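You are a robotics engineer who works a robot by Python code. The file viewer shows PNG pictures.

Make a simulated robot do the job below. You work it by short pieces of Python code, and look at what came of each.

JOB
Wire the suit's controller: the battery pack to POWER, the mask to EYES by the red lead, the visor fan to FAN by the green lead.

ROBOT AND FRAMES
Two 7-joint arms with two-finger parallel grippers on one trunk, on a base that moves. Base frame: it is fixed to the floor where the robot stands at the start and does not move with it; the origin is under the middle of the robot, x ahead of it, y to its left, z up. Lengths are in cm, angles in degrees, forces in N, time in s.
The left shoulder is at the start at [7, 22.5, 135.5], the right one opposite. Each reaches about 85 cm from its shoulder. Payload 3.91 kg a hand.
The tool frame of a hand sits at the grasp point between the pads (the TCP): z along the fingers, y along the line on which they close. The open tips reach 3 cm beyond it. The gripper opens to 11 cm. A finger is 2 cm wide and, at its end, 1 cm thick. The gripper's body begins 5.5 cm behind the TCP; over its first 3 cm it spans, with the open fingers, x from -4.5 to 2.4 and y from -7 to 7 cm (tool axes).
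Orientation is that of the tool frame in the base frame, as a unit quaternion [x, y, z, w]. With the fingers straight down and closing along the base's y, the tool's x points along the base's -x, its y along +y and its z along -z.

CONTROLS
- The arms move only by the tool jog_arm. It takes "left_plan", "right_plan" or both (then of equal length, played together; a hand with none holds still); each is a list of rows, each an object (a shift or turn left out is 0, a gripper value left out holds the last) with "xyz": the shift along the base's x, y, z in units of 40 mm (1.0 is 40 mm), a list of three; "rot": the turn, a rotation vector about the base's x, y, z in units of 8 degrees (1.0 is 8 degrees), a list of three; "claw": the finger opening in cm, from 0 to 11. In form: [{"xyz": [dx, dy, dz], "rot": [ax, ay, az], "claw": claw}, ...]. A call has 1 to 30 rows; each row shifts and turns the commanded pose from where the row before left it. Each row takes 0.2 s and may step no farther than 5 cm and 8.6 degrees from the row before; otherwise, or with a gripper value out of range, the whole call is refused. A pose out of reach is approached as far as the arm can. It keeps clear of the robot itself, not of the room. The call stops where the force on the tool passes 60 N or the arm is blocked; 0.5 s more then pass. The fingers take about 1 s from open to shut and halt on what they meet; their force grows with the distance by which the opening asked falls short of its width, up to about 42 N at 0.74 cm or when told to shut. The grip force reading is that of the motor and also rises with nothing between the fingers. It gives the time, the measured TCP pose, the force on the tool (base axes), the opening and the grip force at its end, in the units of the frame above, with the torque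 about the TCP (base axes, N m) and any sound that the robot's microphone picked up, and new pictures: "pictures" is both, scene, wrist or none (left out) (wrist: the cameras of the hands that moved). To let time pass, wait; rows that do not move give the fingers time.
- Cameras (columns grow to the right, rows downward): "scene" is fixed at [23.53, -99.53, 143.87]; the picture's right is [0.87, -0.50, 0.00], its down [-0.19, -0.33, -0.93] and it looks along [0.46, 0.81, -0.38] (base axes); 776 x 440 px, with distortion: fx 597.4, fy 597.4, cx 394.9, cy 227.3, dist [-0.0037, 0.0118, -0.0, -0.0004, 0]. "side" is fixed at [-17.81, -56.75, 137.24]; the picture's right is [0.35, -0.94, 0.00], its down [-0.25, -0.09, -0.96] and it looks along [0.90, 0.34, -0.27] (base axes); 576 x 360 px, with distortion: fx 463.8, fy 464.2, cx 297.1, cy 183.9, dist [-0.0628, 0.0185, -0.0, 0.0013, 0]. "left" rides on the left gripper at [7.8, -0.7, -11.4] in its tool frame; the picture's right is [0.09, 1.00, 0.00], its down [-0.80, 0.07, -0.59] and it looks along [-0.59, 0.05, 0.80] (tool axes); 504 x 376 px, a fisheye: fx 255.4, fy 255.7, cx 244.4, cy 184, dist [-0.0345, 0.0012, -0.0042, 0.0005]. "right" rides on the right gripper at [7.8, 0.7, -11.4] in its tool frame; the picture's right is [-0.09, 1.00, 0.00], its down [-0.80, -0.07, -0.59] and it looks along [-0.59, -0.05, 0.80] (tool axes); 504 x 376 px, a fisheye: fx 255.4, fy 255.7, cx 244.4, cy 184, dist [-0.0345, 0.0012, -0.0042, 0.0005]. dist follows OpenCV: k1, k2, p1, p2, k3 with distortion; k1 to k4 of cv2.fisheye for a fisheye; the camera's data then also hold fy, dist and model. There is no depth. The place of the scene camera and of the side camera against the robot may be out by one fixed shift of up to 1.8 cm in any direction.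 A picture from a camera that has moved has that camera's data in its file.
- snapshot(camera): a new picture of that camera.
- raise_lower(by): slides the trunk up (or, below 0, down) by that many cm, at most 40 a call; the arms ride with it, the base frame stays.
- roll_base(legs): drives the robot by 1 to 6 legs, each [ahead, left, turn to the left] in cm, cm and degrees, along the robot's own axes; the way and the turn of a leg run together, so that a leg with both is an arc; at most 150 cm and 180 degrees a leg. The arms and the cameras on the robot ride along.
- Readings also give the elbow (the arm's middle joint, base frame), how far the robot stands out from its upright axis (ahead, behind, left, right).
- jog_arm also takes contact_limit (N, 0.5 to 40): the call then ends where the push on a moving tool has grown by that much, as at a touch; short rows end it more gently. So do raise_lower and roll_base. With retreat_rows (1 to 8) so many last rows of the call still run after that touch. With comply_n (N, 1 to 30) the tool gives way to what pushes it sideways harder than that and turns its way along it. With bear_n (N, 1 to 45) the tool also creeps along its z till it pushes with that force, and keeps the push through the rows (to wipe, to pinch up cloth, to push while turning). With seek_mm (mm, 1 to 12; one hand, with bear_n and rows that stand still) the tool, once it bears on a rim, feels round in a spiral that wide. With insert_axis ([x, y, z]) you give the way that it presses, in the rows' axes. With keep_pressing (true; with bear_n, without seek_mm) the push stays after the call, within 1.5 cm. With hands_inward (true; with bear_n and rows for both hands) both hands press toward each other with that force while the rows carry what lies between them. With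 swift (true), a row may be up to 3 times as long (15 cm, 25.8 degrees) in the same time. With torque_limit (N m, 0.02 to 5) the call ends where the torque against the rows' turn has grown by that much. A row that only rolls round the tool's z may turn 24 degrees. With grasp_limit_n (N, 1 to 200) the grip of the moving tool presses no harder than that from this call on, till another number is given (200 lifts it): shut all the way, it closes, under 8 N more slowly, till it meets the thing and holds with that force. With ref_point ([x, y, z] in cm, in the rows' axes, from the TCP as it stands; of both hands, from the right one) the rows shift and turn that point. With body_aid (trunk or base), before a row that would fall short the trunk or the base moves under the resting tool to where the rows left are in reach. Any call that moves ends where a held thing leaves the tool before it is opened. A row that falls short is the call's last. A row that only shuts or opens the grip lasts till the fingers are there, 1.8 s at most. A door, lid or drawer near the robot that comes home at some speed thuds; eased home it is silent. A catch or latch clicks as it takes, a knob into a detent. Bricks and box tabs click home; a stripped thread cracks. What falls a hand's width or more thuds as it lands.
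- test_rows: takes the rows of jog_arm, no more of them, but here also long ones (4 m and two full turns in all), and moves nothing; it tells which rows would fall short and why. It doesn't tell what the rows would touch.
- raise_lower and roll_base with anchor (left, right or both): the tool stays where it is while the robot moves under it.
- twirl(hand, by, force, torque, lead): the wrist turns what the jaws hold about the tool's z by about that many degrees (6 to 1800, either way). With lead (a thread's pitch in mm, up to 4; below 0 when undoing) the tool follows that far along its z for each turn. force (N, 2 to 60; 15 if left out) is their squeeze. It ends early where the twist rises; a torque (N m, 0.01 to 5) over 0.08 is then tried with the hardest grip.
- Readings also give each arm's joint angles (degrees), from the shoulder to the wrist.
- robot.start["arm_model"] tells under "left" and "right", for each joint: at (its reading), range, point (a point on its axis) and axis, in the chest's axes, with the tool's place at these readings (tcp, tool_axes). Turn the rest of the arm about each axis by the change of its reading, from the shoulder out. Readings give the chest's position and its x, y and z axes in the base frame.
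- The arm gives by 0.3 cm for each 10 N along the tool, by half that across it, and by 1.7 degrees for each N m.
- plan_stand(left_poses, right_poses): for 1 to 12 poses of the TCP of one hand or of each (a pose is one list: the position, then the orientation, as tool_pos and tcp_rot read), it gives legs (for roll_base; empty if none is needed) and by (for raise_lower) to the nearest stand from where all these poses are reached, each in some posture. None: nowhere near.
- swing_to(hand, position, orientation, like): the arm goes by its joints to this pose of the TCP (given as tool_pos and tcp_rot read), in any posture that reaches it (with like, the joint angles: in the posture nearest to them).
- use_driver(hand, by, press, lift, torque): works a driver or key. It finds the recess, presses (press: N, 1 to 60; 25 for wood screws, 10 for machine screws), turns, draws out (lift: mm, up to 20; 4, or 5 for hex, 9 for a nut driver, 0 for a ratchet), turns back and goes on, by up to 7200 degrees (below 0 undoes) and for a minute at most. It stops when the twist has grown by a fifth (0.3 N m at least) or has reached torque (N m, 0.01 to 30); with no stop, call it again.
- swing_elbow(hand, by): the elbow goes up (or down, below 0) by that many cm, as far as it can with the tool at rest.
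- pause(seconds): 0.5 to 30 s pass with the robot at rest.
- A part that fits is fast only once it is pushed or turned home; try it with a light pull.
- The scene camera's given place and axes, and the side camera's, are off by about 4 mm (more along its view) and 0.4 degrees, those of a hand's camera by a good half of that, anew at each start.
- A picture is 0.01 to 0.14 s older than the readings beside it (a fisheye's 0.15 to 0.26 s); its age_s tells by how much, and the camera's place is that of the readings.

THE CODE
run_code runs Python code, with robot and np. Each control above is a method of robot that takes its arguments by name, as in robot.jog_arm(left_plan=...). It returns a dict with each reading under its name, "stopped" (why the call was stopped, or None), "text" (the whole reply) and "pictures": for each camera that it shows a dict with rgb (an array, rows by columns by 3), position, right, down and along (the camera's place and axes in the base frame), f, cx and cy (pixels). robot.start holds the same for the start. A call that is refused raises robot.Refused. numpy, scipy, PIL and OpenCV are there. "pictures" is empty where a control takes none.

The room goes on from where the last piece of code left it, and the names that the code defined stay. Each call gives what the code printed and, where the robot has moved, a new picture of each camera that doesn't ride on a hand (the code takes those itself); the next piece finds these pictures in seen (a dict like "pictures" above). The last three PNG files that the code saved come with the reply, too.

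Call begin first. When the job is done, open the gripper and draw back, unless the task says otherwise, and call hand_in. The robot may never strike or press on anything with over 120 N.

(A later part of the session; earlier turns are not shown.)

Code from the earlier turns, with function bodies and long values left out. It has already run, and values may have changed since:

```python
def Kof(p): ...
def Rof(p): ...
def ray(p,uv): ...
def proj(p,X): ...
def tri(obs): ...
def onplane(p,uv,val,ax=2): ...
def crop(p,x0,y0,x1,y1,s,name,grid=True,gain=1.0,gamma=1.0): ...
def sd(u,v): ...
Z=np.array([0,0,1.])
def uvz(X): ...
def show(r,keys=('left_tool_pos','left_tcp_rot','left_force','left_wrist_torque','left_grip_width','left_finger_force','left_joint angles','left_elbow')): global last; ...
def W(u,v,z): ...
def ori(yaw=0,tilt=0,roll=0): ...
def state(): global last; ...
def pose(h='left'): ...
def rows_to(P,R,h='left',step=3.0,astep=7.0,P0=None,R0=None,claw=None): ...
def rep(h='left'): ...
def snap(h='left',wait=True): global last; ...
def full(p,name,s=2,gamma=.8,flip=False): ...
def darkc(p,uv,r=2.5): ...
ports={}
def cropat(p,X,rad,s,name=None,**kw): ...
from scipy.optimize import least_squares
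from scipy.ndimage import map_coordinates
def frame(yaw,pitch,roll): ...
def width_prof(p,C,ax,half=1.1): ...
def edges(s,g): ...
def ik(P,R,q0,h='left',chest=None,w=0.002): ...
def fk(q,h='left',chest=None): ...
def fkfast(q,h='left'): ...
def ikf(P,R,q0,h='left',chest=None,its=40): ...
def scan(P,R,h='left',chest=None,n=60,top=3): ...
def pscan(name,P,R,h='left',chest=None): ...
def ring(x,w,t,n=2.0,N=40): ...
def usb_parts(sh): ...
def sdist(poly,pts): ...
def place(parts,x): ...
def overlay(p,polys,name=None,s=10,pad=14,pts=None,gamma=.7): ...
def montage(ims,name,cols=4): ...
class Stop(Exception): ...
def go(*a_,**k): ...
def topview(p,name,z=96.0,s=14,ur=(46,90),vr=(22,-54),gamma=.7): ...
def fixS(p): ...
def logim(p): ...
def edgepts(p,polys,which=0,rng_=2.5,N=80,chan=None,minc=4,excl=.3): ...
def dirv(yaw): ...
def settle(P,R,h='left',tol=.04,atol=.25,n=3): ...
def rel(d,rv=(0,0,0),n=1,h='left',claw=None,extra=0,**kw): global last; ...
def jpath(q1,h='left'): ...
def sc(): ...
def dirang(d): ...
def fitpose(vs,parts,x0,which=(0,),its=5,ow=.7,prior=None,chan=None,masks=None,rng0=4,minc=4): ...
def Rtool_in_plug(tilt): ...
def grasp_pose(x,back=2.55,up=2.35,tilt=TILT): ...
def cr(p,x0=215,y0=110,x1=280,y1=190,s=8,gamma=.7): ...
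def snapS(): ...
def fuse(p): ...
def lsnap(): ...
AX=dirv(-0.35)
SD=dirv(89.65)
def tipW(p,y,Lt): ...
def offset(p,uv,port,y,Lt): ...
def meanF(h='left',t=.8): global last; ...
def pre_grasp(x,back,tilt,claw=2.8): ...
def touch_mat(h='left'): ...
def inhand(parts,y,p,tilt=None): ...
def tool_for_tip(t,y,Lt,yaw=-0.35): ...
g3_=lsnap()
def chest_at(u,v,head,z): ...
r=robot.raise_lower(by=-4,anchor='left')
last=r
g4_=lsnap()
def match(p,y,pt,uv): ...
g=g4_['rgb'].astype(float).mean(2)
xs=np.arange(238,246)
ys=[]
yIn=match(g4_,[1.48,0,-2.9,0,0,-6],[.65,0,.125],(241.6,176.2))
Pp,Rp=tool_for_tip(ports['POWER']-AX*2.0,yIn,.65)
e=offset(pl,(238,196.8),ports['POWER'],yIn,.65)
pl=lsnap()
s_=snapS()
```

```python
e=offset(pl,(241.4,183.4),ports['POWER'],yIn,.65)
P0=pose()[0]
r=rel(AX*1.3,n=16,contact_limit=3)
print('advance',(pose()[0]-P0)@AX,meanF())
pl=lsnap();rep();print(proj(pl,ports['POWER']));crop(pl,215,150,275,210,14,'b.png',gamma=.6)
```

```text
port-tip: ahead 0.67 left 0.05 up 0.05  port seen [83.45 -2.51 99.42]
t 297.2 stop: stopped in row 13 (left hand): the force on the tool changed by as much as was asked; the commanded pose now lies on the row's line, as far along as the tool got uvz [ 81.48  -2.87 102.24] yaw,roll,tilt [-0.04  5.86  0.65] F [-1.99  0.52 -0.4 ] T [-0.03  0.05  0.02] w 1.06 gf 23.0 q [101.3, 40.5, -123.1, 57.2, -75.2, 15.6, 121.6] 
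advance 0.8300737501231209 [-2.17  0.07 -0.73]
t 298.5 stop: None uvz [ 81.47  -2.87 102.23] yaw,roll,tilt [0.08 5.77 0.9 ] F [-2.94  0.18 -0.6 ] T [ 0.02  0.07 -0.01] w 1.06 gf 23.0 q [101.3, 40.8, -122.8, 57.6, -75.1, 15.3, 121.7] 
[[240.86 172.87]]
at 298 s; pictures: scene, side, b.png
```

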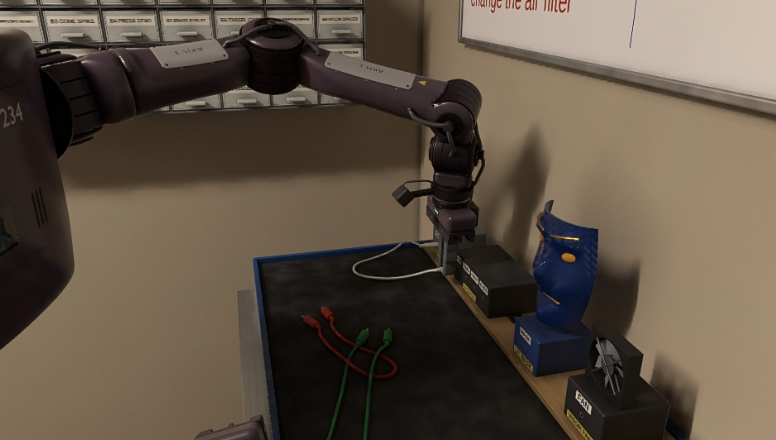

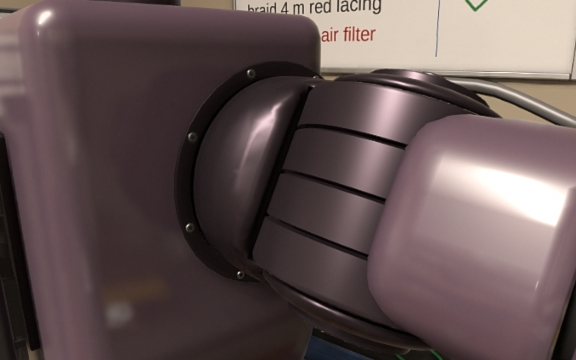

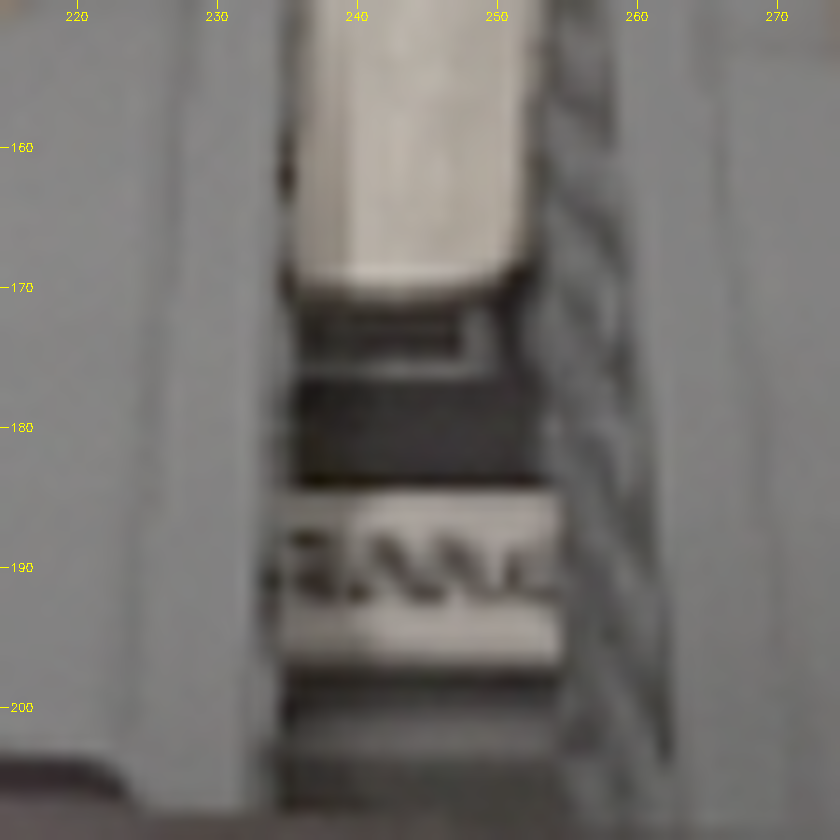

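```python
def press(N=14,mm=2.5):
    global last
    P0=pose()[0]
    last=robot.jog_arm(left_plan=[{}]*5,bear_n=N,seek_mm=mm,insert_axis=AX.tolist());rep()
    print([l for l in last['text'].split('\n') if 'since' in l or 'heard' in l or 'mean force' in l and 'left' in l])
    d=pose()[0]-P0;print('advance %.2f left %.2f up %.2f'%(d@AX,d@SD,d[2]))
press()
pl=lsnap();print(proj(pl,ports['POWER']));crop(pl,215,140,275,205,13,'b.png',gamma=.6)
```

```text
t 302.2 stop: stopped in row 5 (left hand): it sank and bears again, or is held from two sides; the commanded pose is now the measured one uvz [ 82.34  -2.83 102.34] yaw,roll,tilt [-0.16  5.37 -4.15] F [-5.11 -1.41  1.9 ] T [ 0.01  0.07 -0.01] w 1.06 gf 22.9 q [98.0, 32.5, -125.5, 42.0, -79.6, 24.4, 113.9] SOUND ['snap']
['left_mean force: [-7.92, 2.32, -0.06]', 'the left tool went since the first touch: [0.74, -0.17, 0.14]', 'heard: snap']
advance 0.87 left 0.05 up 0.11
[[241.96 165.75]]
at 303 s; pictures: scene, side, b.png
```

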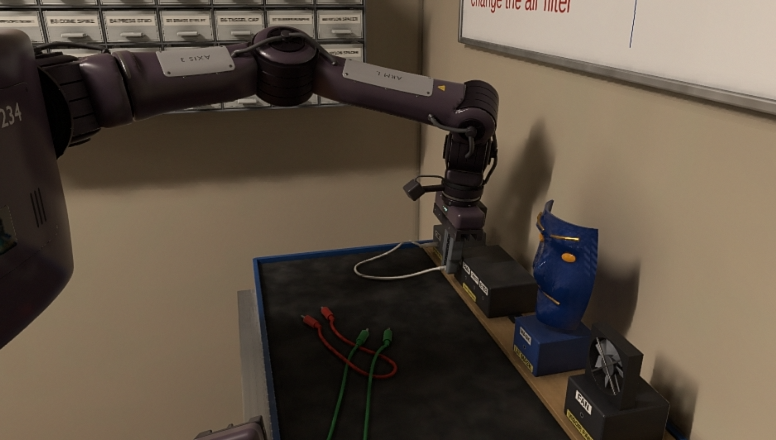

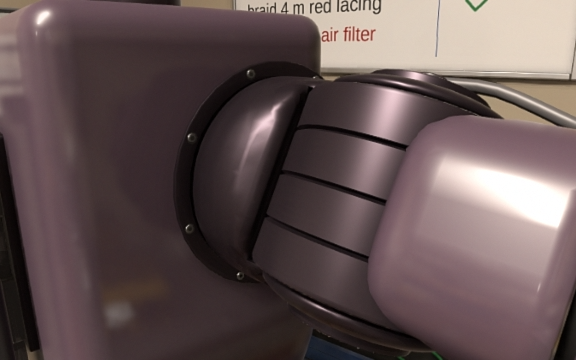

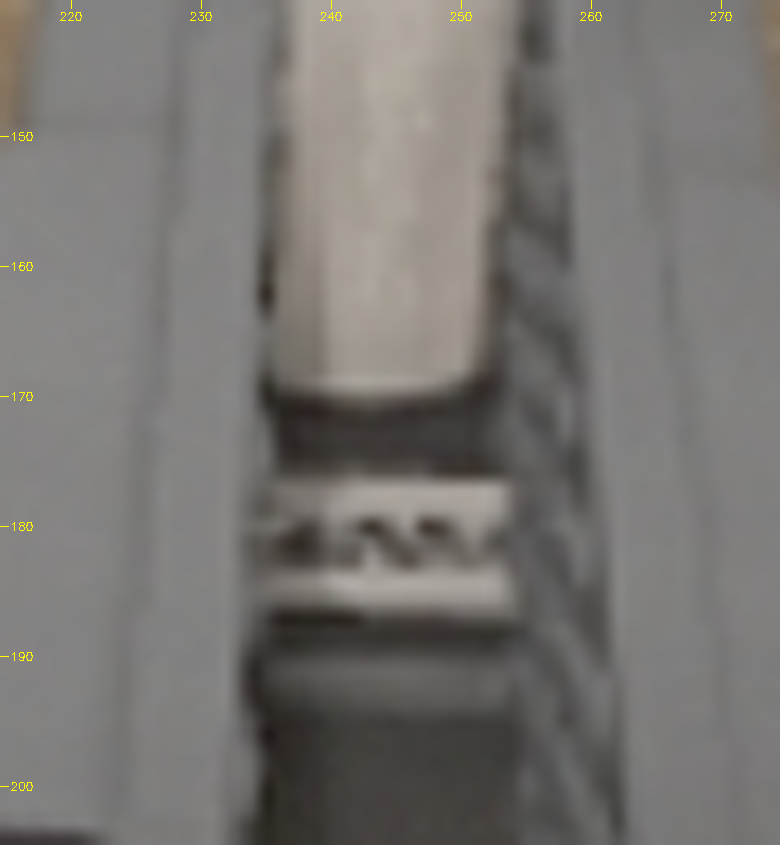

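```python
def pulltest(Fp=2.0):
    global last
    P0=pose()[0]
    for i in range(10):
        last=robot.jog_arm(left_plan=[{'xyz':((-AX*.07)/4).tolist()},{}]);h=last.get('heard');F=meanF();print(F,'moved %.2f'%((pose()[0]-P0)@AX),h)
        if F[0]>Fp: break
    rel(AX*.2,n=2,extra=1);print(meanF())
pulltest()
last=robot.jog_arm(left_plan=[{'claw':2.6}]);rep()
rel(-AX*.4+Z*.3,n=2);rel(Z*4-AX*.6,n=6)
go(W(76,0,106),ori(-5,25,0),claw=9,step=2)
pl=lsnap();full(pl,'a.png');cropat(pl,W(82,3,99.4),95,5,'b.png',gamma=.7)
```

```text
[-4.65 -1.1   1.19] moved -0.00 None
[-0.99  0.21  1.98] moved -0.04 None
[ 1.76 -0.63  1.74] moved -0.04 None
[ 2.27 -0.44  2.22] moved -0.04 None
t 310.8 stop: None uvz [ 82.31  -2.83 102.33] yaw,roll,tilt [-0.39  5.52 -3.84] F [-0.24  0.14  2.8 ] T [-0.   -0.06 -0.02] w 1.07 gf 23.0 q [98.2, 33.2, -124.6, 43.4, -79.6, 22.9, 114.3] 
[-0.71 -0.25  2.13]
t 313.1 stop: None uvz [ 82.28  -2.93 102.23] yaw,roll,tilt [-0.38  5.17 -3.91] F [ 0.63 -0.87  0.1 ] T [0.01 0.01 0.02] w 2.55 gf 0.0 q [98.0, 33.2, -124.5, 43.1, -79.5, 23.3, 114.0] 
t 313.8 stop: None uvz [ 81.83  -2.8  102.66] yaw,roll,tilt [-0.38  5.04 -4.01] F [ 0.78 -0.21  0.1 ] T [-0.02 -0.   -0.02] w 2.55 gf 0.1 q [98.9, 34.8, -123.8, 45.9, -79.8, 22.1, 115.0] 
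t 315.5 stop: None uvz [ 81.27  -2.78 106.67] yaw,roll,tilt [-0.38  5.04 -4.01] F [-0.19 -0.05  0.7 ] T [-0.04 -0.   -0.01] w 2.55 gf 0.0 q [104.2, 36.4, -124.7, 50.0, -83.0, 22.6, 115.5] 
t 317.1 stop: None uvz [ 75.88  -0.11 105.88] yaw,roll,tilt [-4.75  0.3  25.49] F [ 0.51 -0.39  0.  ] T [ 0.02 -0.01 -0.02] w 9.0 gf 0.1 q [115.5, 77.6, -122.9, 102.5, -59.7, -11.0, 122.5]
at 318 s; pictures: scene, side, a.png, b.png
```

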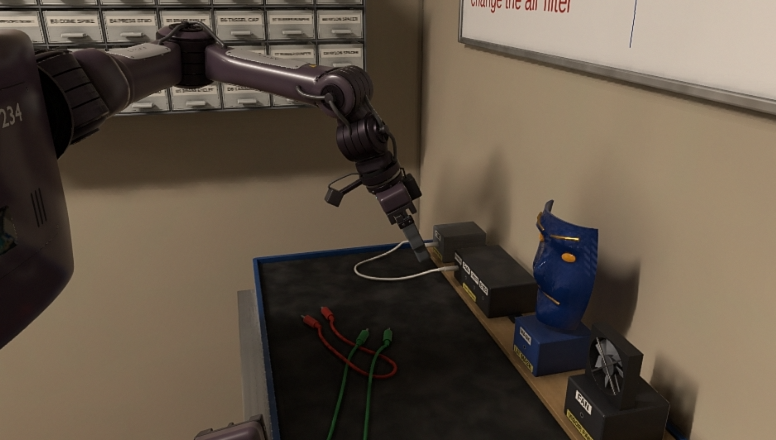

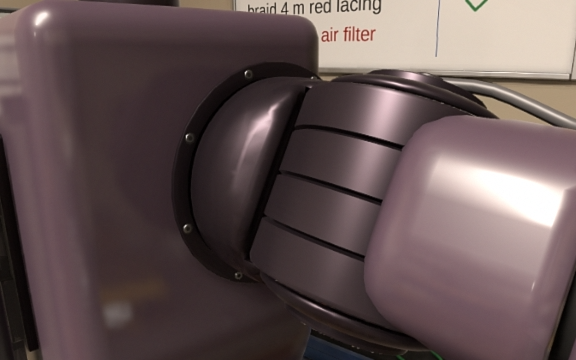

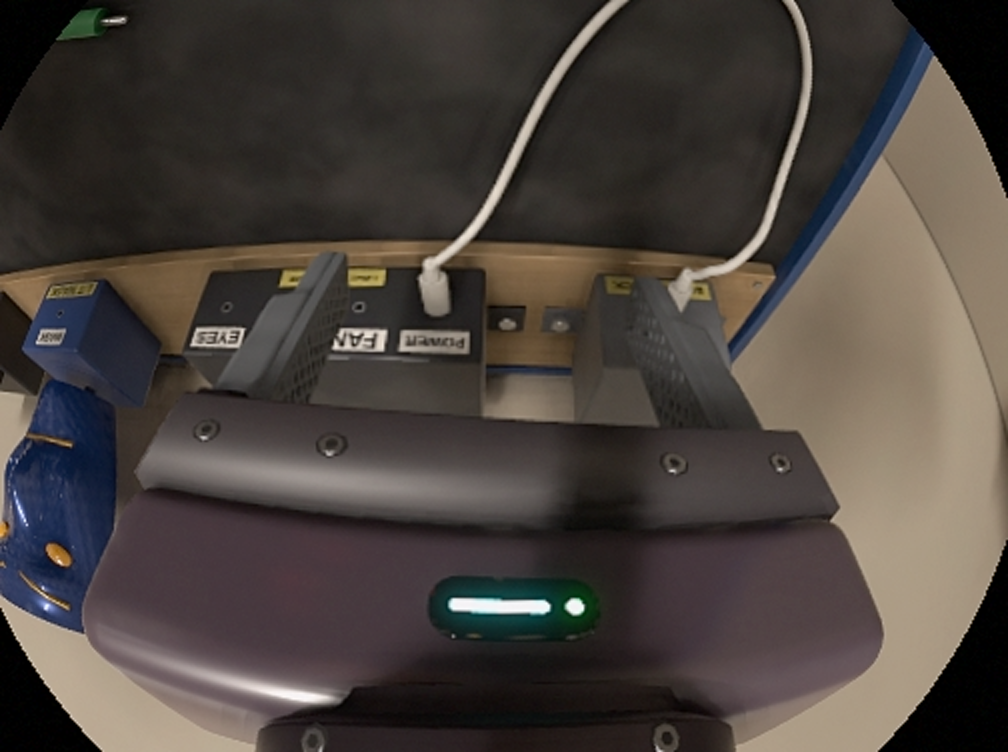

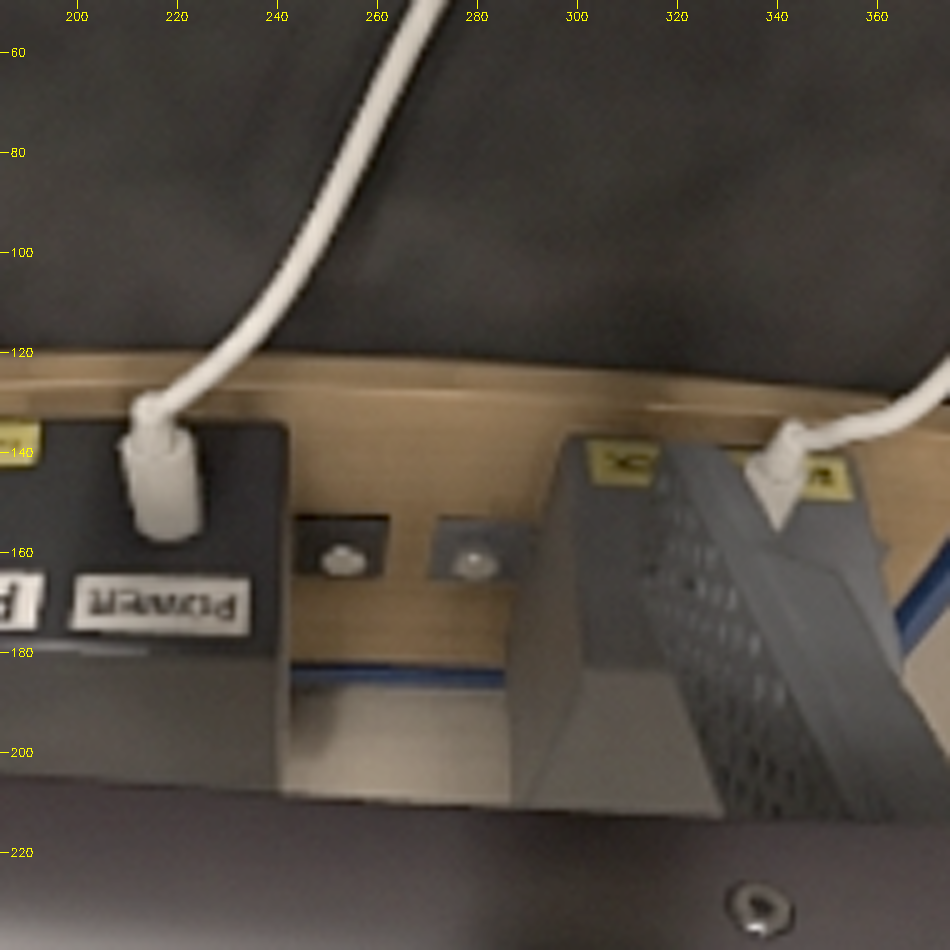

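```python
go(W(66,-8,114),ori(-30,25,-10),claw=9)
pl=lsnap();full(pl,'b.png')
topview(sc(),'a.png',z=96.2)
def pscan2(name,P,R,h='left',chest=None):
    s=scan(P,R,h,chest,n=50);up=[x for x in s if x[1][2]<-60 and x[1][1]<95];dn=[x for x in s if x[1][2]>=-60 and x[1][0]<90]
    f=lambda L:[(round(float(x[0])),np.round(x[1]).astype(int).tolist()) for x in L[:1]]
    print(name,h,'up',f(up),'down',f(dn))
pscan2('apex',W(53.6,-45,99.1),ori(8,4),'right')
pscan2('pull',W(62,-54,112),ori(8,15),'right')
pscan2('hang',W(68,-43,132),ori(8,40),'right')
pscan2('lay',W(53,-30,99.5),ori(30,5),'right')
for nm,u,v,z,yaw,tilt in [('EYES',81,-13.8,102,0,20),('MASK',81,-28.3,102,0,20),('CFAN',81,-6.4,102,0,20),('FAN',81,-43,102,0,20),('red',58,-10,99,115,20),('red',58,-10,99,115,10)]:
    pscan2(nm,W(u,v,z),ori(yaw,tilt))
```

```text
t 319.8 stop: None uvz [ 66.15  -7.96 113.85] yaw,roll,tilt [-29.8  -10.03  24.65] F [-0.49  0.7   0.6 ] T [ 0.01 -0.02  0.01] w 9.0 gf 0.0 q [122.7, 88.0, -111.5, 120.4, -72.2, 7.5, 112.5] 
apex right up [(17, [99, 24, -114, 107, -67, -1, 149])] down [(0, [7, 0, -28, 112, 8, -115, -2])]
pull right up [(6, [102, 38, -96, 100, -78, 0, 129])] down [(2, [-63, 145, 64, 102, -65, 9, 135])]
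hang right up [(16, [147, 19, -123, 101, -46, 15, 156])] down []
lay right up [(17, [111, -6, -122, 100, -51, 10, 150])] down [(2, [10, -10, -44, 104, 1, -113, -1])]
EYES left up [(15, [87, 49, -95, 81, -69, -15, 135])] down [(19, [26, 5, 6, 90, -4, -96, 11])]
MASK left up [(15, [92, 25, -104, 68, -69, -11, 149])] down [(21, [39, 1, -3, 72, -56, -94, 72])]
CFAN left up [(12, [75, 58, -78, 81, -72, -19, 123])] down [(19, [25, 6, 19, 90, -14, -96, 9])]
FAN left up [(12, [84, -7, -88, 26, -72, -20, 135])] down [(18, [69, -5, -41, 33, -66, -65, 109])]
red left up [(8, [112, 41, -135, 111, -76, 10, -78])] down [(2, [-61, 145, 34, 112, -66, 15, -75])]
red left up [(6, [105, 56, -122, 116, -78, 0, -83])] down [(0, [-49, 147, 19, 119, -46, 14, -72])]
at 320 s; pictures: scene, side, b.png, a.png
```

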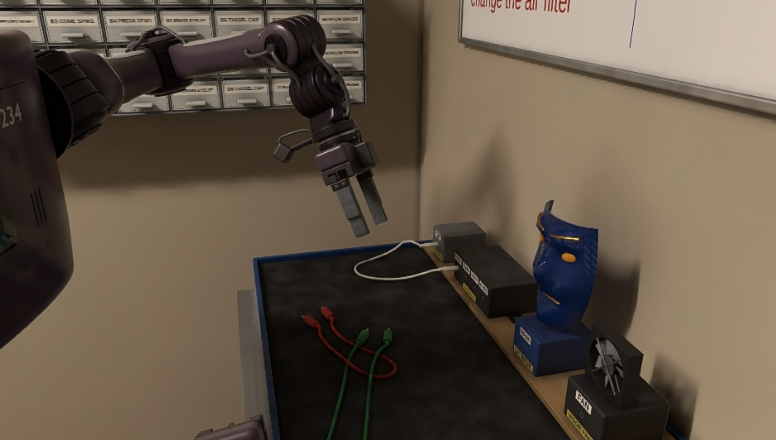

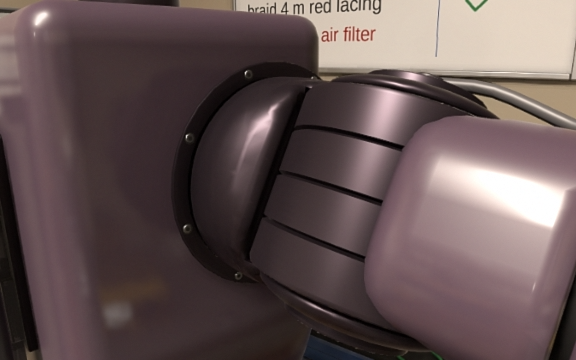

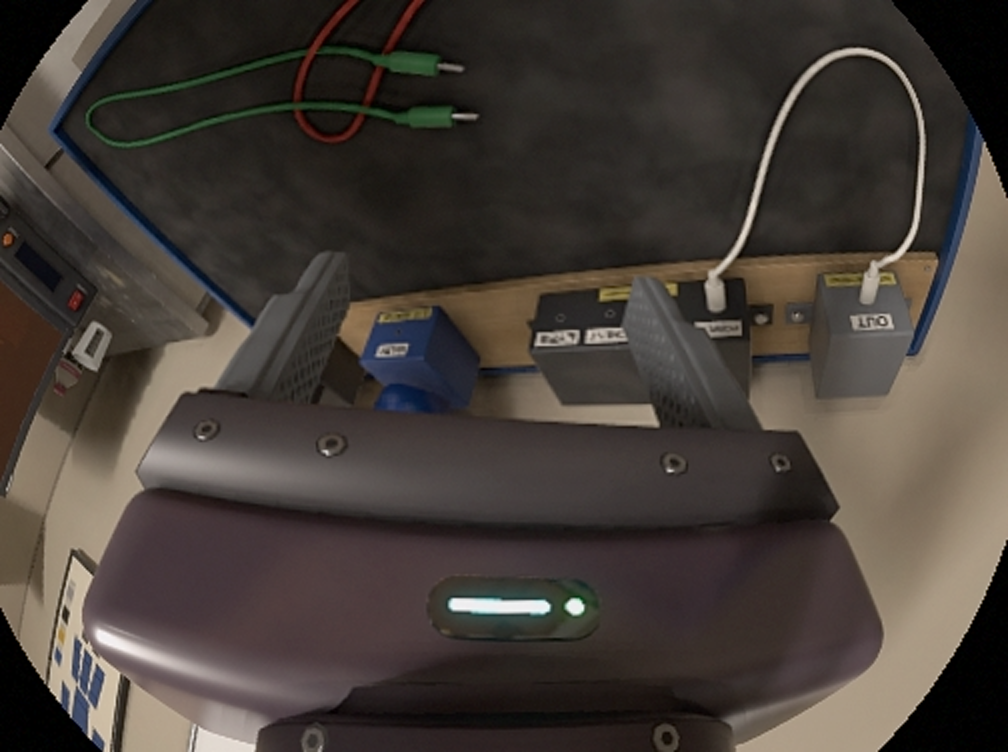

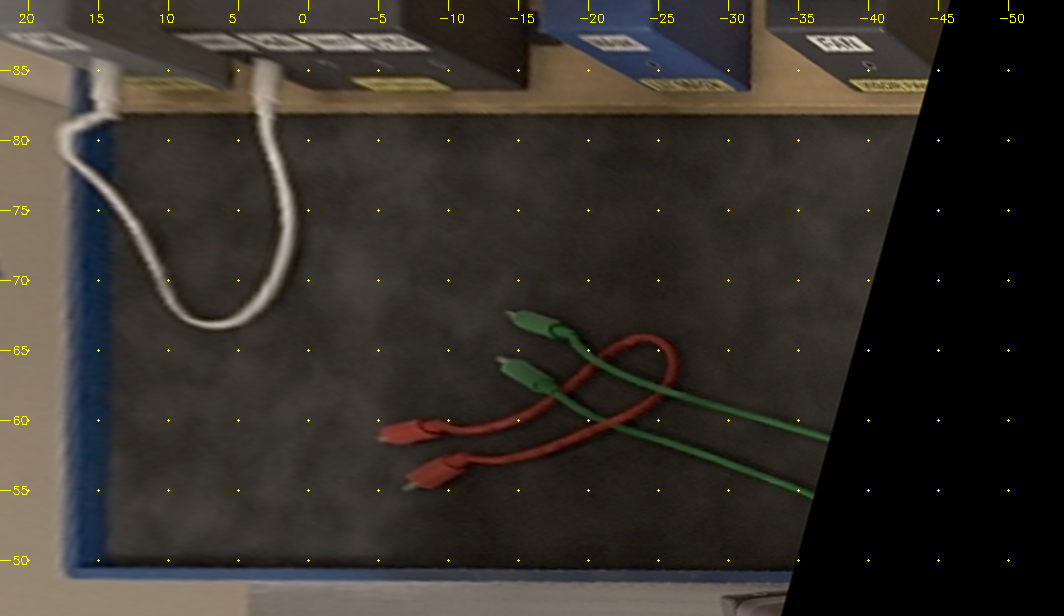

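```python
print(uvz(onplane(pl,(44,60),96.1)))
go(W(52,-48,112),ori(10,15,30),h='right',claw=2.5)
go(W(53.6,-45,104),ori(10,4),h='right')
pq=snap('right');topview(pq,'a.png',z=96.1,s=30,ur=(46,70),vr=(-25,-55))
```

```text
[ 51.96 -44.8   96.1 ]
t 321.9 stop: None uvz [ 51.98 -47.89 112.02] yaw,roll,tilt [10.01 30.06 15.18] F [ 0.97 -0.17 -0.7 ] T [-0.02  0.06 -0.03] w 2.51 gf 0.0 q [81.8, 59.0, -75.1, 121.5, -67.9, 13.7, 134.8] 
t 323.4 stop: None uvz [ 53.52 -45.18 104.01] yaw,roll,tilt [9.83 0.15 3.89] F [ 0.12 -0.48 -0.1 ] T [ 0.05 -0.03  0.02] w 2.51 gf 0.1 q [99.3, 27.3, -103.4, 110.0, -76.4, 1.3, 147.5]
at 324 s; pictures: scene, side, a.png
```

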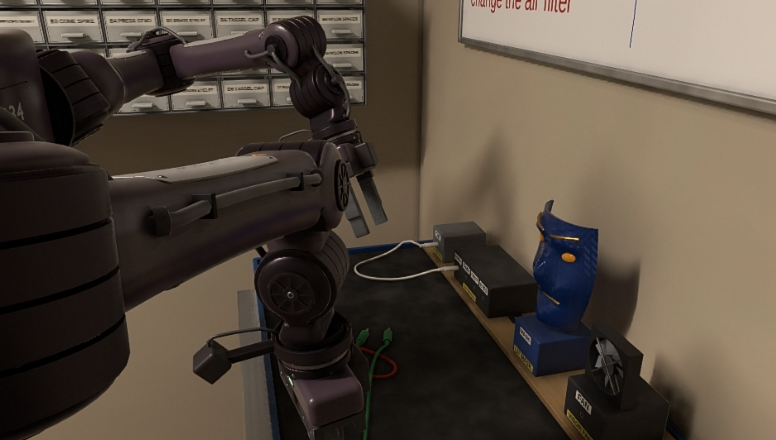

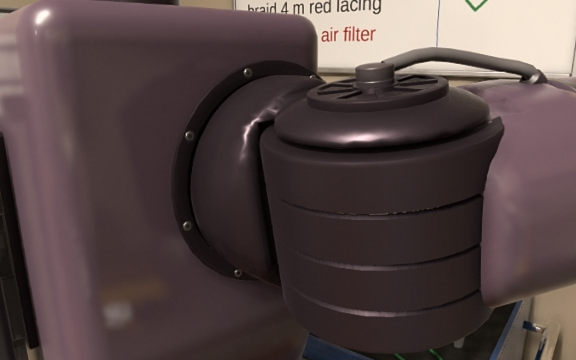

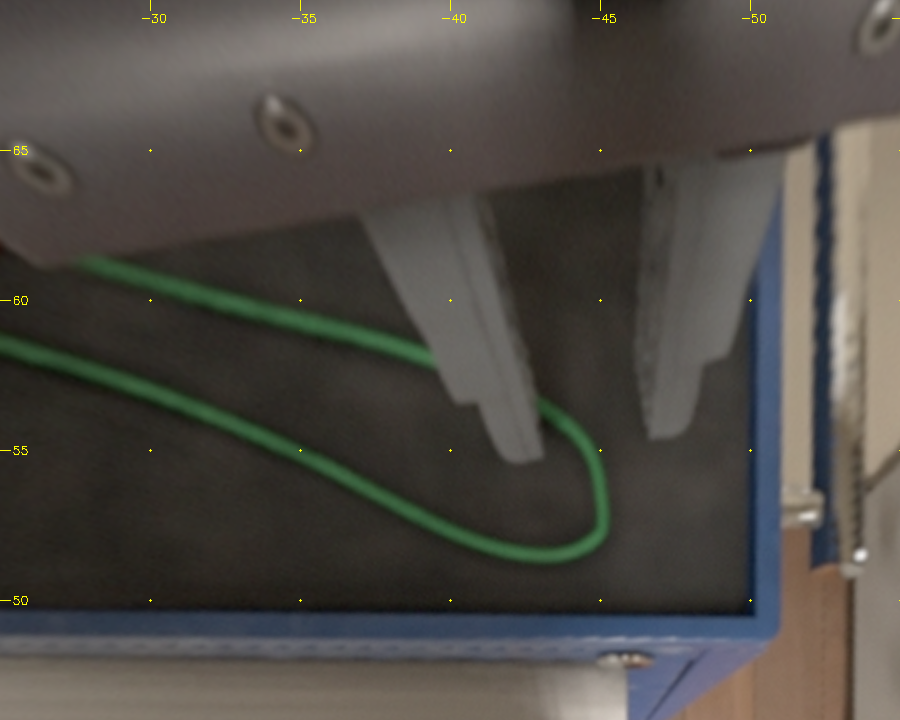

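```python
Rg=ori(8,3)
go(W(53.8,-45.0,100.3),Rg,h='right',step=1.5)
touch_mat('right')
last=robot.jog_arm(right_plan=[{'claw':0}],grasp_limit_n=18);rep('right')
rel(Z*3,n=4,h='right')
go(W(57,-52,106),ori(8,8),h='right',step=.7)
pl=lsnap();full(pl,'a.png')
go(W(60,-54,113),ori(8,18),h='right',step=.7)
pl=lsnap();full(pl,'b.png')
```

```text
t 325.5 stop: None uvz [ 53.68 -44.98 100.18] yaw,roll,tilt [ 8.45 -0.08  2.87] F [-0.15  0.17  0.3 ] T [ 0.04 -0.01 -0.03] w 2.51 gf 0.1 q [97.9, 24.7, -109.4, 107.1, -71.1, -0.5, 148.1] 
t 328.2 stop: stopped in row 11 (right hand): the force on the tool changed by as much as was asked; the commanded pose now lies on the row's line, as far along as the tool got uvz [ 53.76 -44.96  99.07] yaw,roll,tilt [ 8.45 -0.08  2.87] F [-0.31 -0.39  0.5 ] T [ 0.02 -0.    0.01] w 2.51 gf 0.0 q [96.6, 24.5, -110.0, 106.3, -70.3, -1.8, 147.4] 
t 329.6 stop: None uvz [ 53.78 -44.91  99.07] yaw,roll,tilt [ 8.32 -0.43  2.78] F [-0.36  0.22 -0.1 ] T [ 0.    0.02 -0.01] w 0.27 gf 42.1 q [96.5, 24.3, -110.0, 106.1, -70.5, -1.8, 147.5] 
t 330.9 stop: None uvz [ 53.86 -45.   101.9 ] yaw,roll,tilt [ 8.32 -0.44  2.66] F [ 0.66 -0.55 -0.2 ] T [0.04 0.01 0.01] w 0.3 gf 19.5 q [100.7, 24.7, -109.2, 108.0, -71.9, 2.1, 149.0] 
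t 334.0 stop: None uvz [ 56.84 -52.04 106.16] yaw,roll,tilt [8.23 0.34 8.48] F [-0.66  0.14  0.2 ] T [-0.01  0.02 -0.02] w 0.3 gf 19.4 q [105.4, 36.9, -108.3, 108.5, -71.7, 2.5, 138.0] 
t 337.3 stop: None uvz [ 60.1  -53.98 113.01] yaw,roll,tilt [ 7.78 -0.16 17.41] F [ 0.78 -0.21  0.5 ] T [0.03 0.05 0.  ] w 0.3 gf 19.6 q [111.5, 41.9, -104.8, 109.2, -71.8, 2.4, 135.0]
at 338 s; pictures: scene, side, a.png, b.png
```

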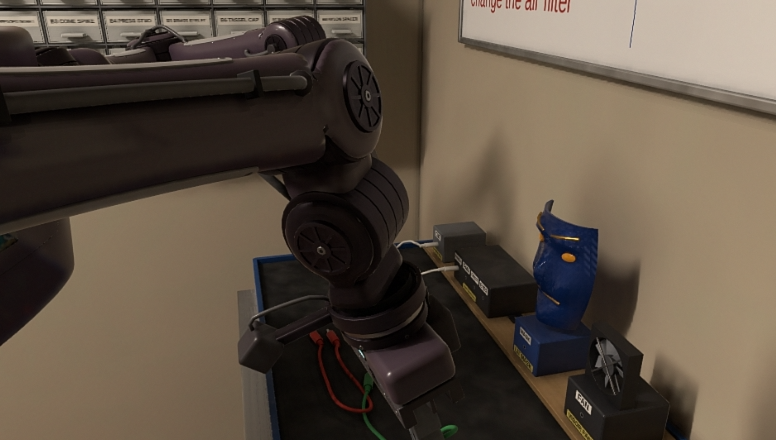

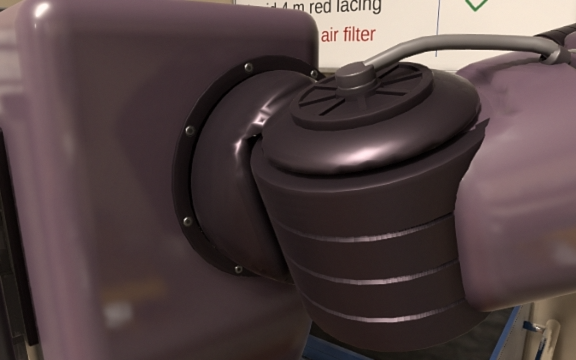

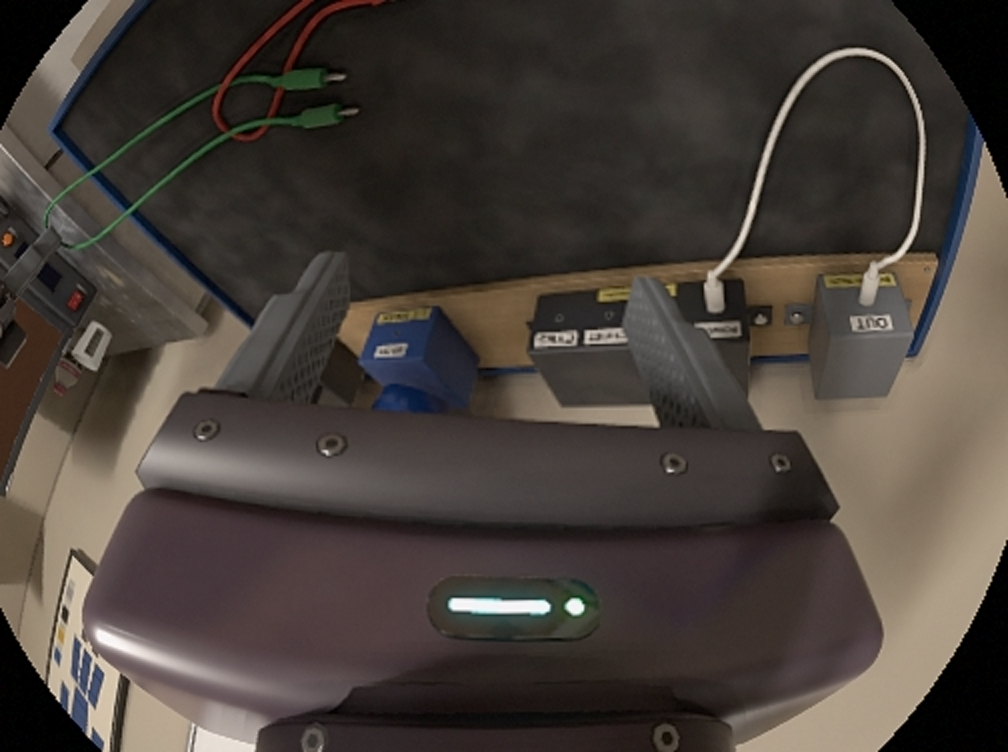

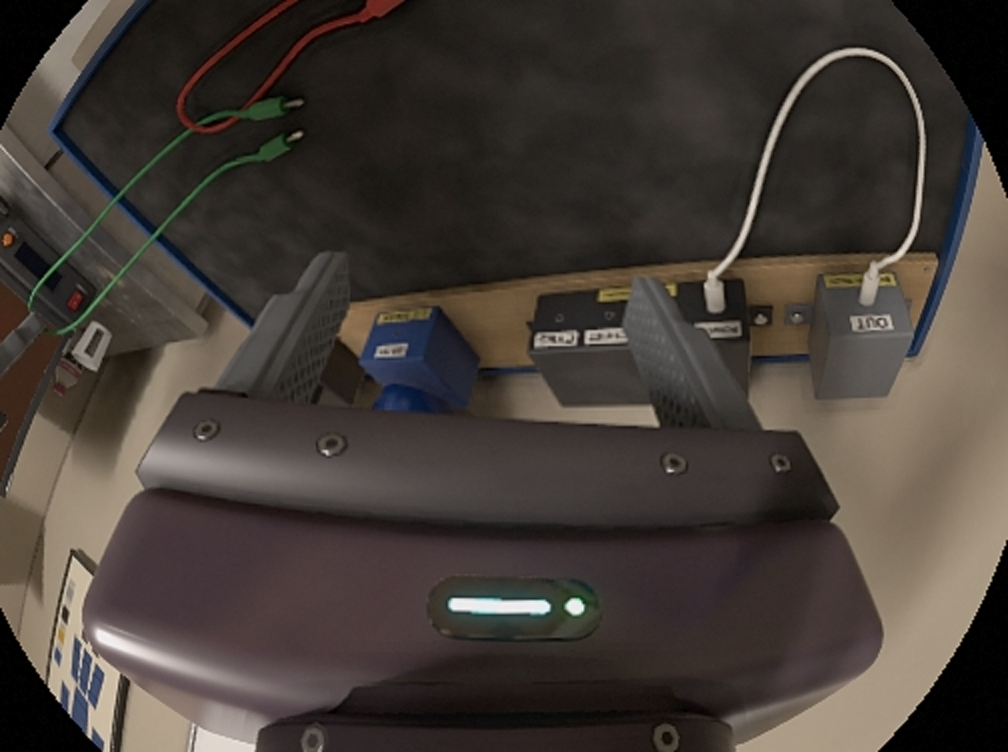

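```python
go(W(60,-24,107),ori(-80,15,-5),claw=3)
pl=lsnap();full(pl,'a.png');topview(pl,'b.png',z=96.1,s=28,ur=(48,72),vr=(-5,-45))
```

```text
t 341.7 stop: None uvz [ 60.01 -24.05 106.96] yaw,roll,tilt [-80.04  -4.9   15.25] F [0.36 0.2  0.3 ] T [-0.02 -0.    0.03] w 4.25 gf 0.1 q [111.5, 53.7, -115.0, 118.3, -62.1, 12.4, 90.8]
at 342 s; pictures: scene, side, a.png, b.png
```

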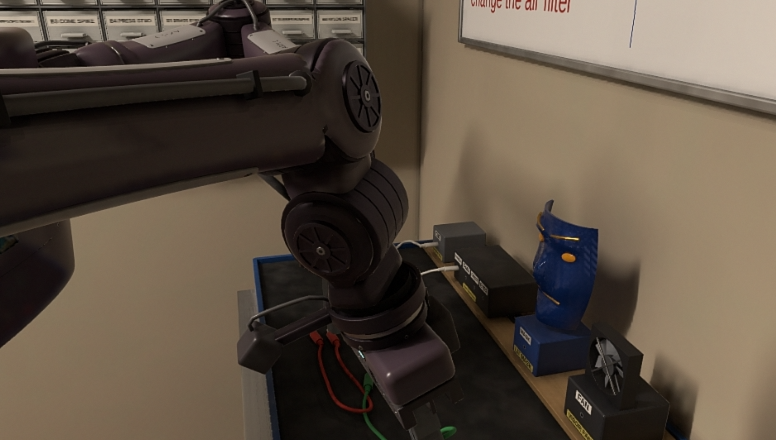

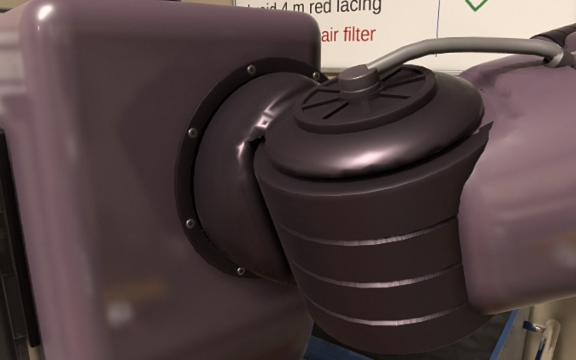

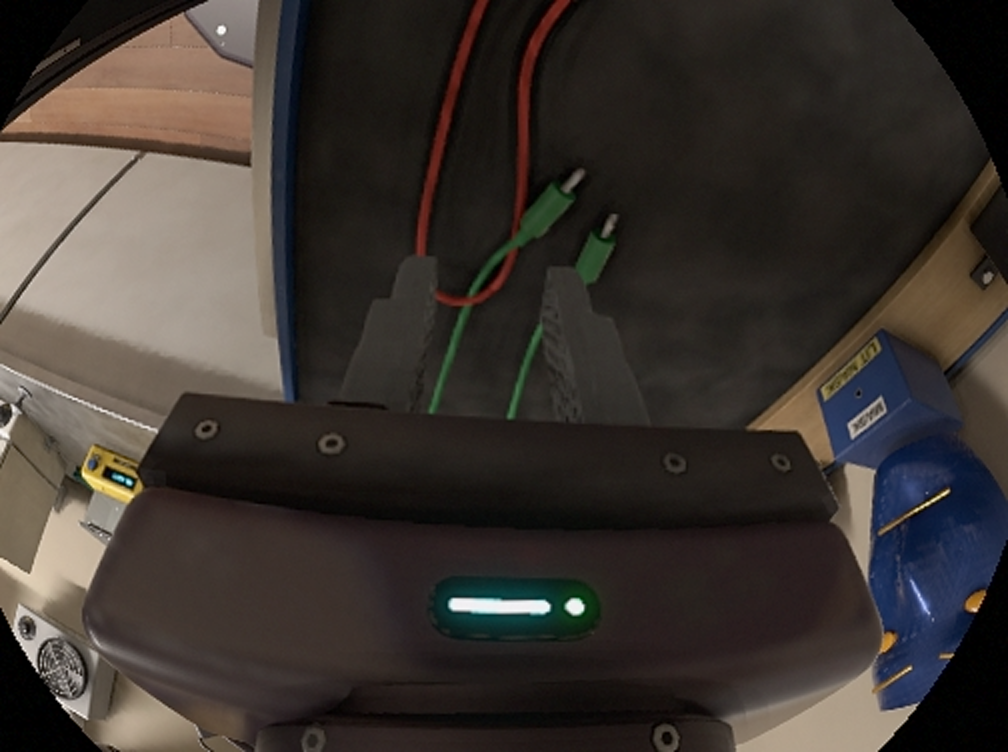

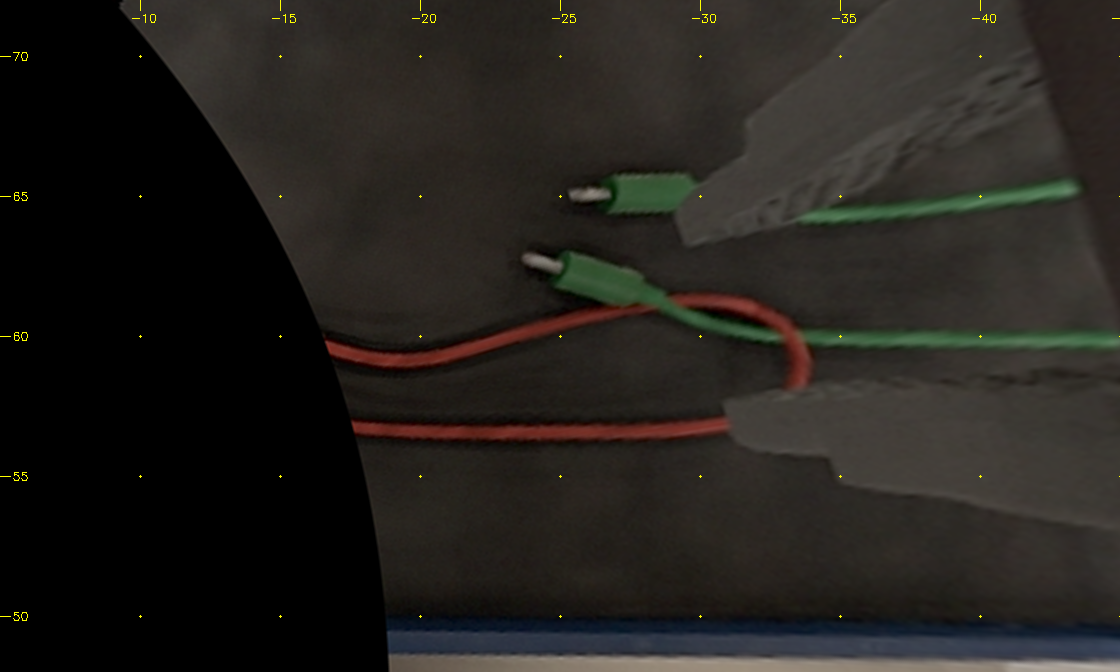

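```python
Rg=ori(-90,3)
go(W(56.6,-25.5,102.5),Rg,claw=2.2)
go(W(56.6,-25.5,100.3),Rg,step=1.2)
touch_mat()
last=robot.jog_arm(left_plan=[{'claw':0}],grasp_limit_n=15);rep()
rel(Z*2.5+W(-1,1,0),n=5)
go(W(63,-55,119),ori(8,25),h='right',step=.6)
pq=snap('right');pl=lsnap();full(pl,'a.png');full(pq,'b.png')
```

```text
t 343.7 stop: None uvz [ 56.7  -25.45 102.47] yaw,roll,tilt [-89.92   0.04   2.93] F [-0.34 -0.29  1.3 ] T [-0.03 -0.02  0.01] w 2.23 gf 0.0 q [109.6, 38.9, -119.1, 119.3, -65.4, 5.1, 92.8] 
t 344.6 stop: None uvz [ 56.53 -25.47 100.32] yaw,roll,tilt [-89.92   0.04   2.93] F [ 0.07  0.12 -0.6 ] T [-0.02  0.04  0.  ] w 2.23 gf 0.0 q [106.7, 38.1, -120.3, 118.1, -63.6, 2.2, 92.2] 
t 347.4 stop: stopped in row 12 (left hand): the force on the tool changed by as much as was asked; the commanded pose now lies on the row's line, as far along as the tool got uvz [ 56.41 -25.49  99.09] yaw,roll,tilt [-89.92   0.04   2.93] F [0.29 0.07 0.7 ] T [0.03 0.02 0.01] w 2.23 gf 0.0 q [104.8, 37.6, -120.8, 117.1, -62.6, 0.6, 91.6] 
t 349.3 stop: None uvz [ 56.43 -25.27  99.14] yaw,roll,tilt [-90.01  -0.08   3.28] F [-0.17  0.27  0.1 ] T [ 0.03 -0.02  0.02] w 0.26 gf 38.0 q [104.8, 38.2, -120.8, 117.3, -62.3, 0.4, 91.2] 
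t 350.6 stop: None uvz [ 55.41 -24.34 101.52] yaw,roll,tilt [-90.01  -0.08   3.28] F [-0.1  -0.02 -0.1 ] T [-0.06 -0.02 -0.02] w 0.31 gf 16.7 q [107.9, 41.3, -119.2, 121.7, -65.2, 2.3, 92.6] 
t 354.2 stop: None uvz [ 62.95 -54.95 118.96] yaw,roll,tilt [ 7.9   0.24 24.97] F [-0.32  0.44  0.2 ] T [-0.01  0.01 -0.01] w 0.3 gf 19.2 q [116.0, 43.5, -101.7, 107.0, -71.5, 3.4, 132.5]
at 355 s; pictures: scene, side, a.png, b.png
```

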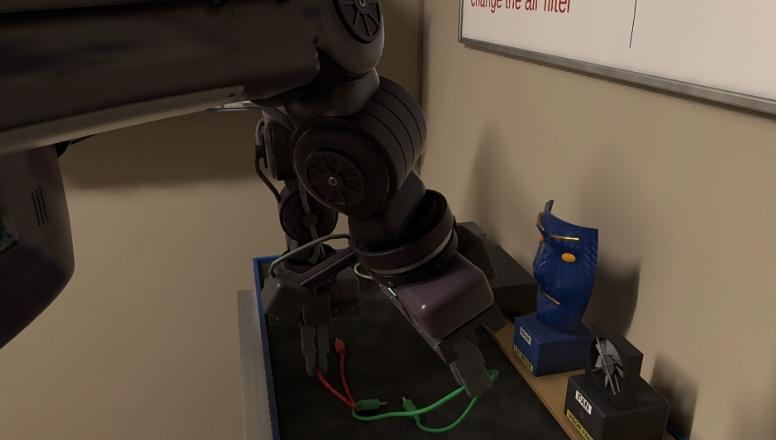

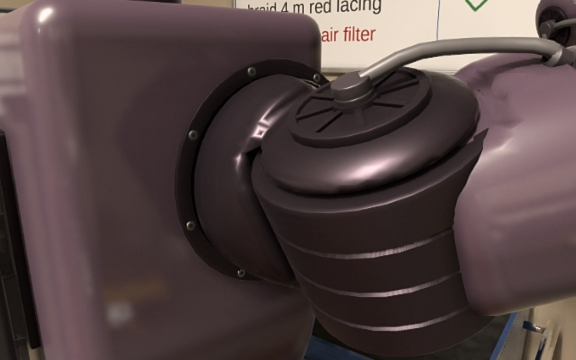

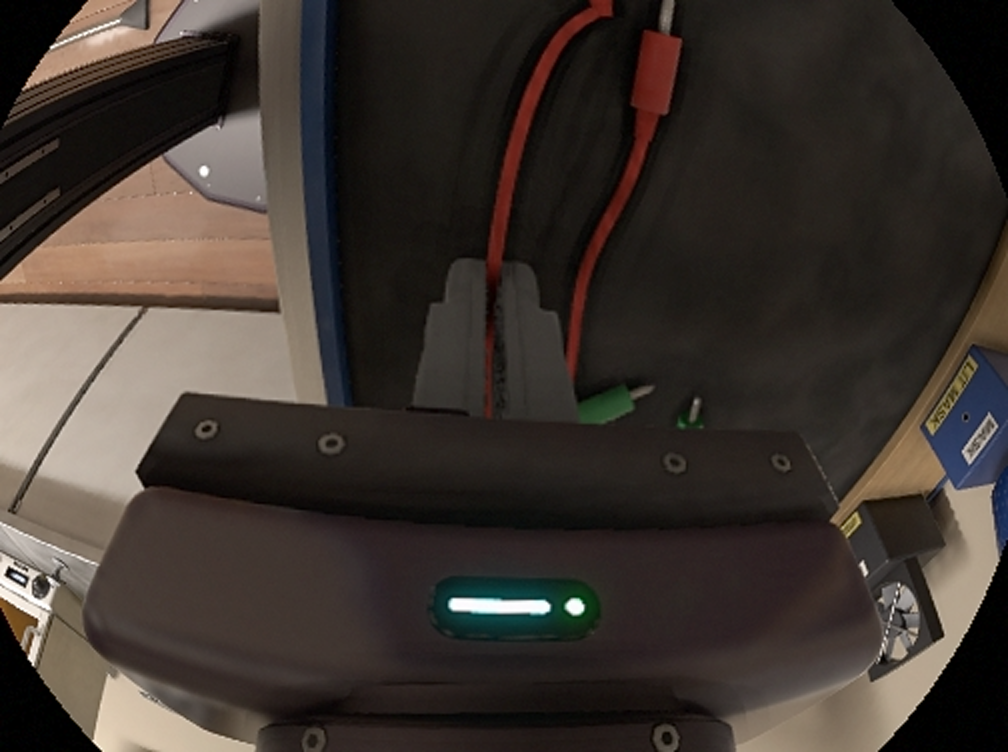

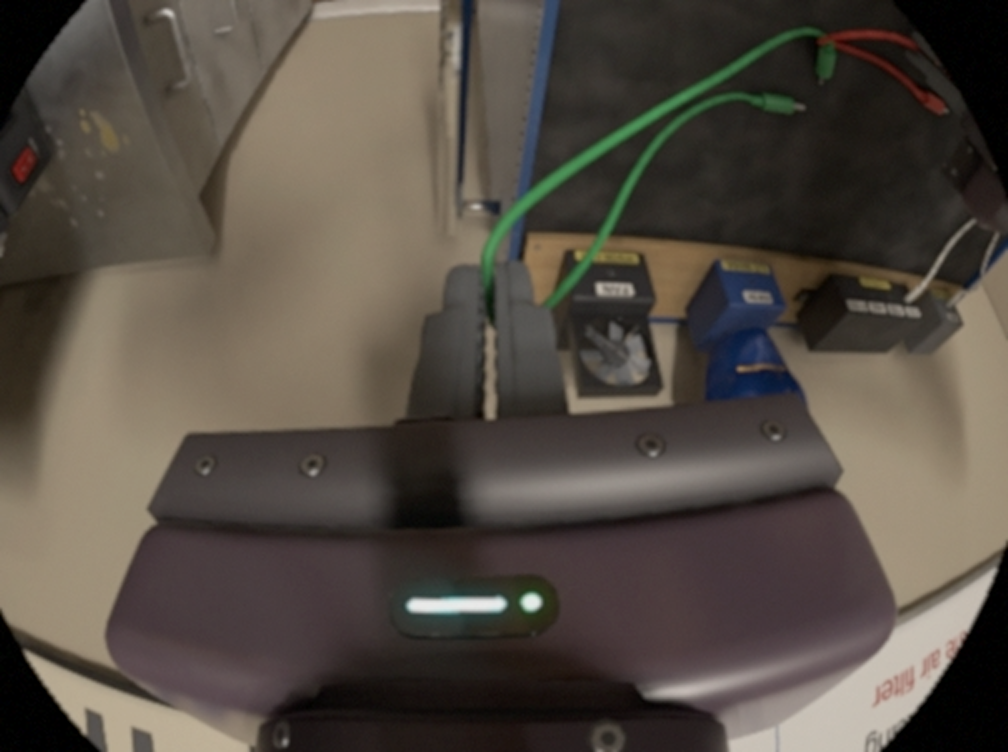

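```python
P,R=pose()
go(P+W(0,7,2),R,step=.6,contact_limit=4)
pq=snap('right');crop(pq,330,0,504,110,6,'b.png',gamma=.7)
s_=sc();crop(s_,290,320,470,440,6,'a.png',gamma=.7)
```

```text
t 359.0 stop: None uvz [ 55.46 -17.37 103.5 ] yaw,roll,tilt [-90.01  -0.08   3.28] F [-0.15  0.99  1.3 ] T [ 0.02 -0.03  0.01] w 0.31 gf 17.3 q [114.8, 56.5, -123.1, 128.2, -69.0, 3.5, 83.5]
at 360 s; pictures: scene, side, b.png, a.png
```

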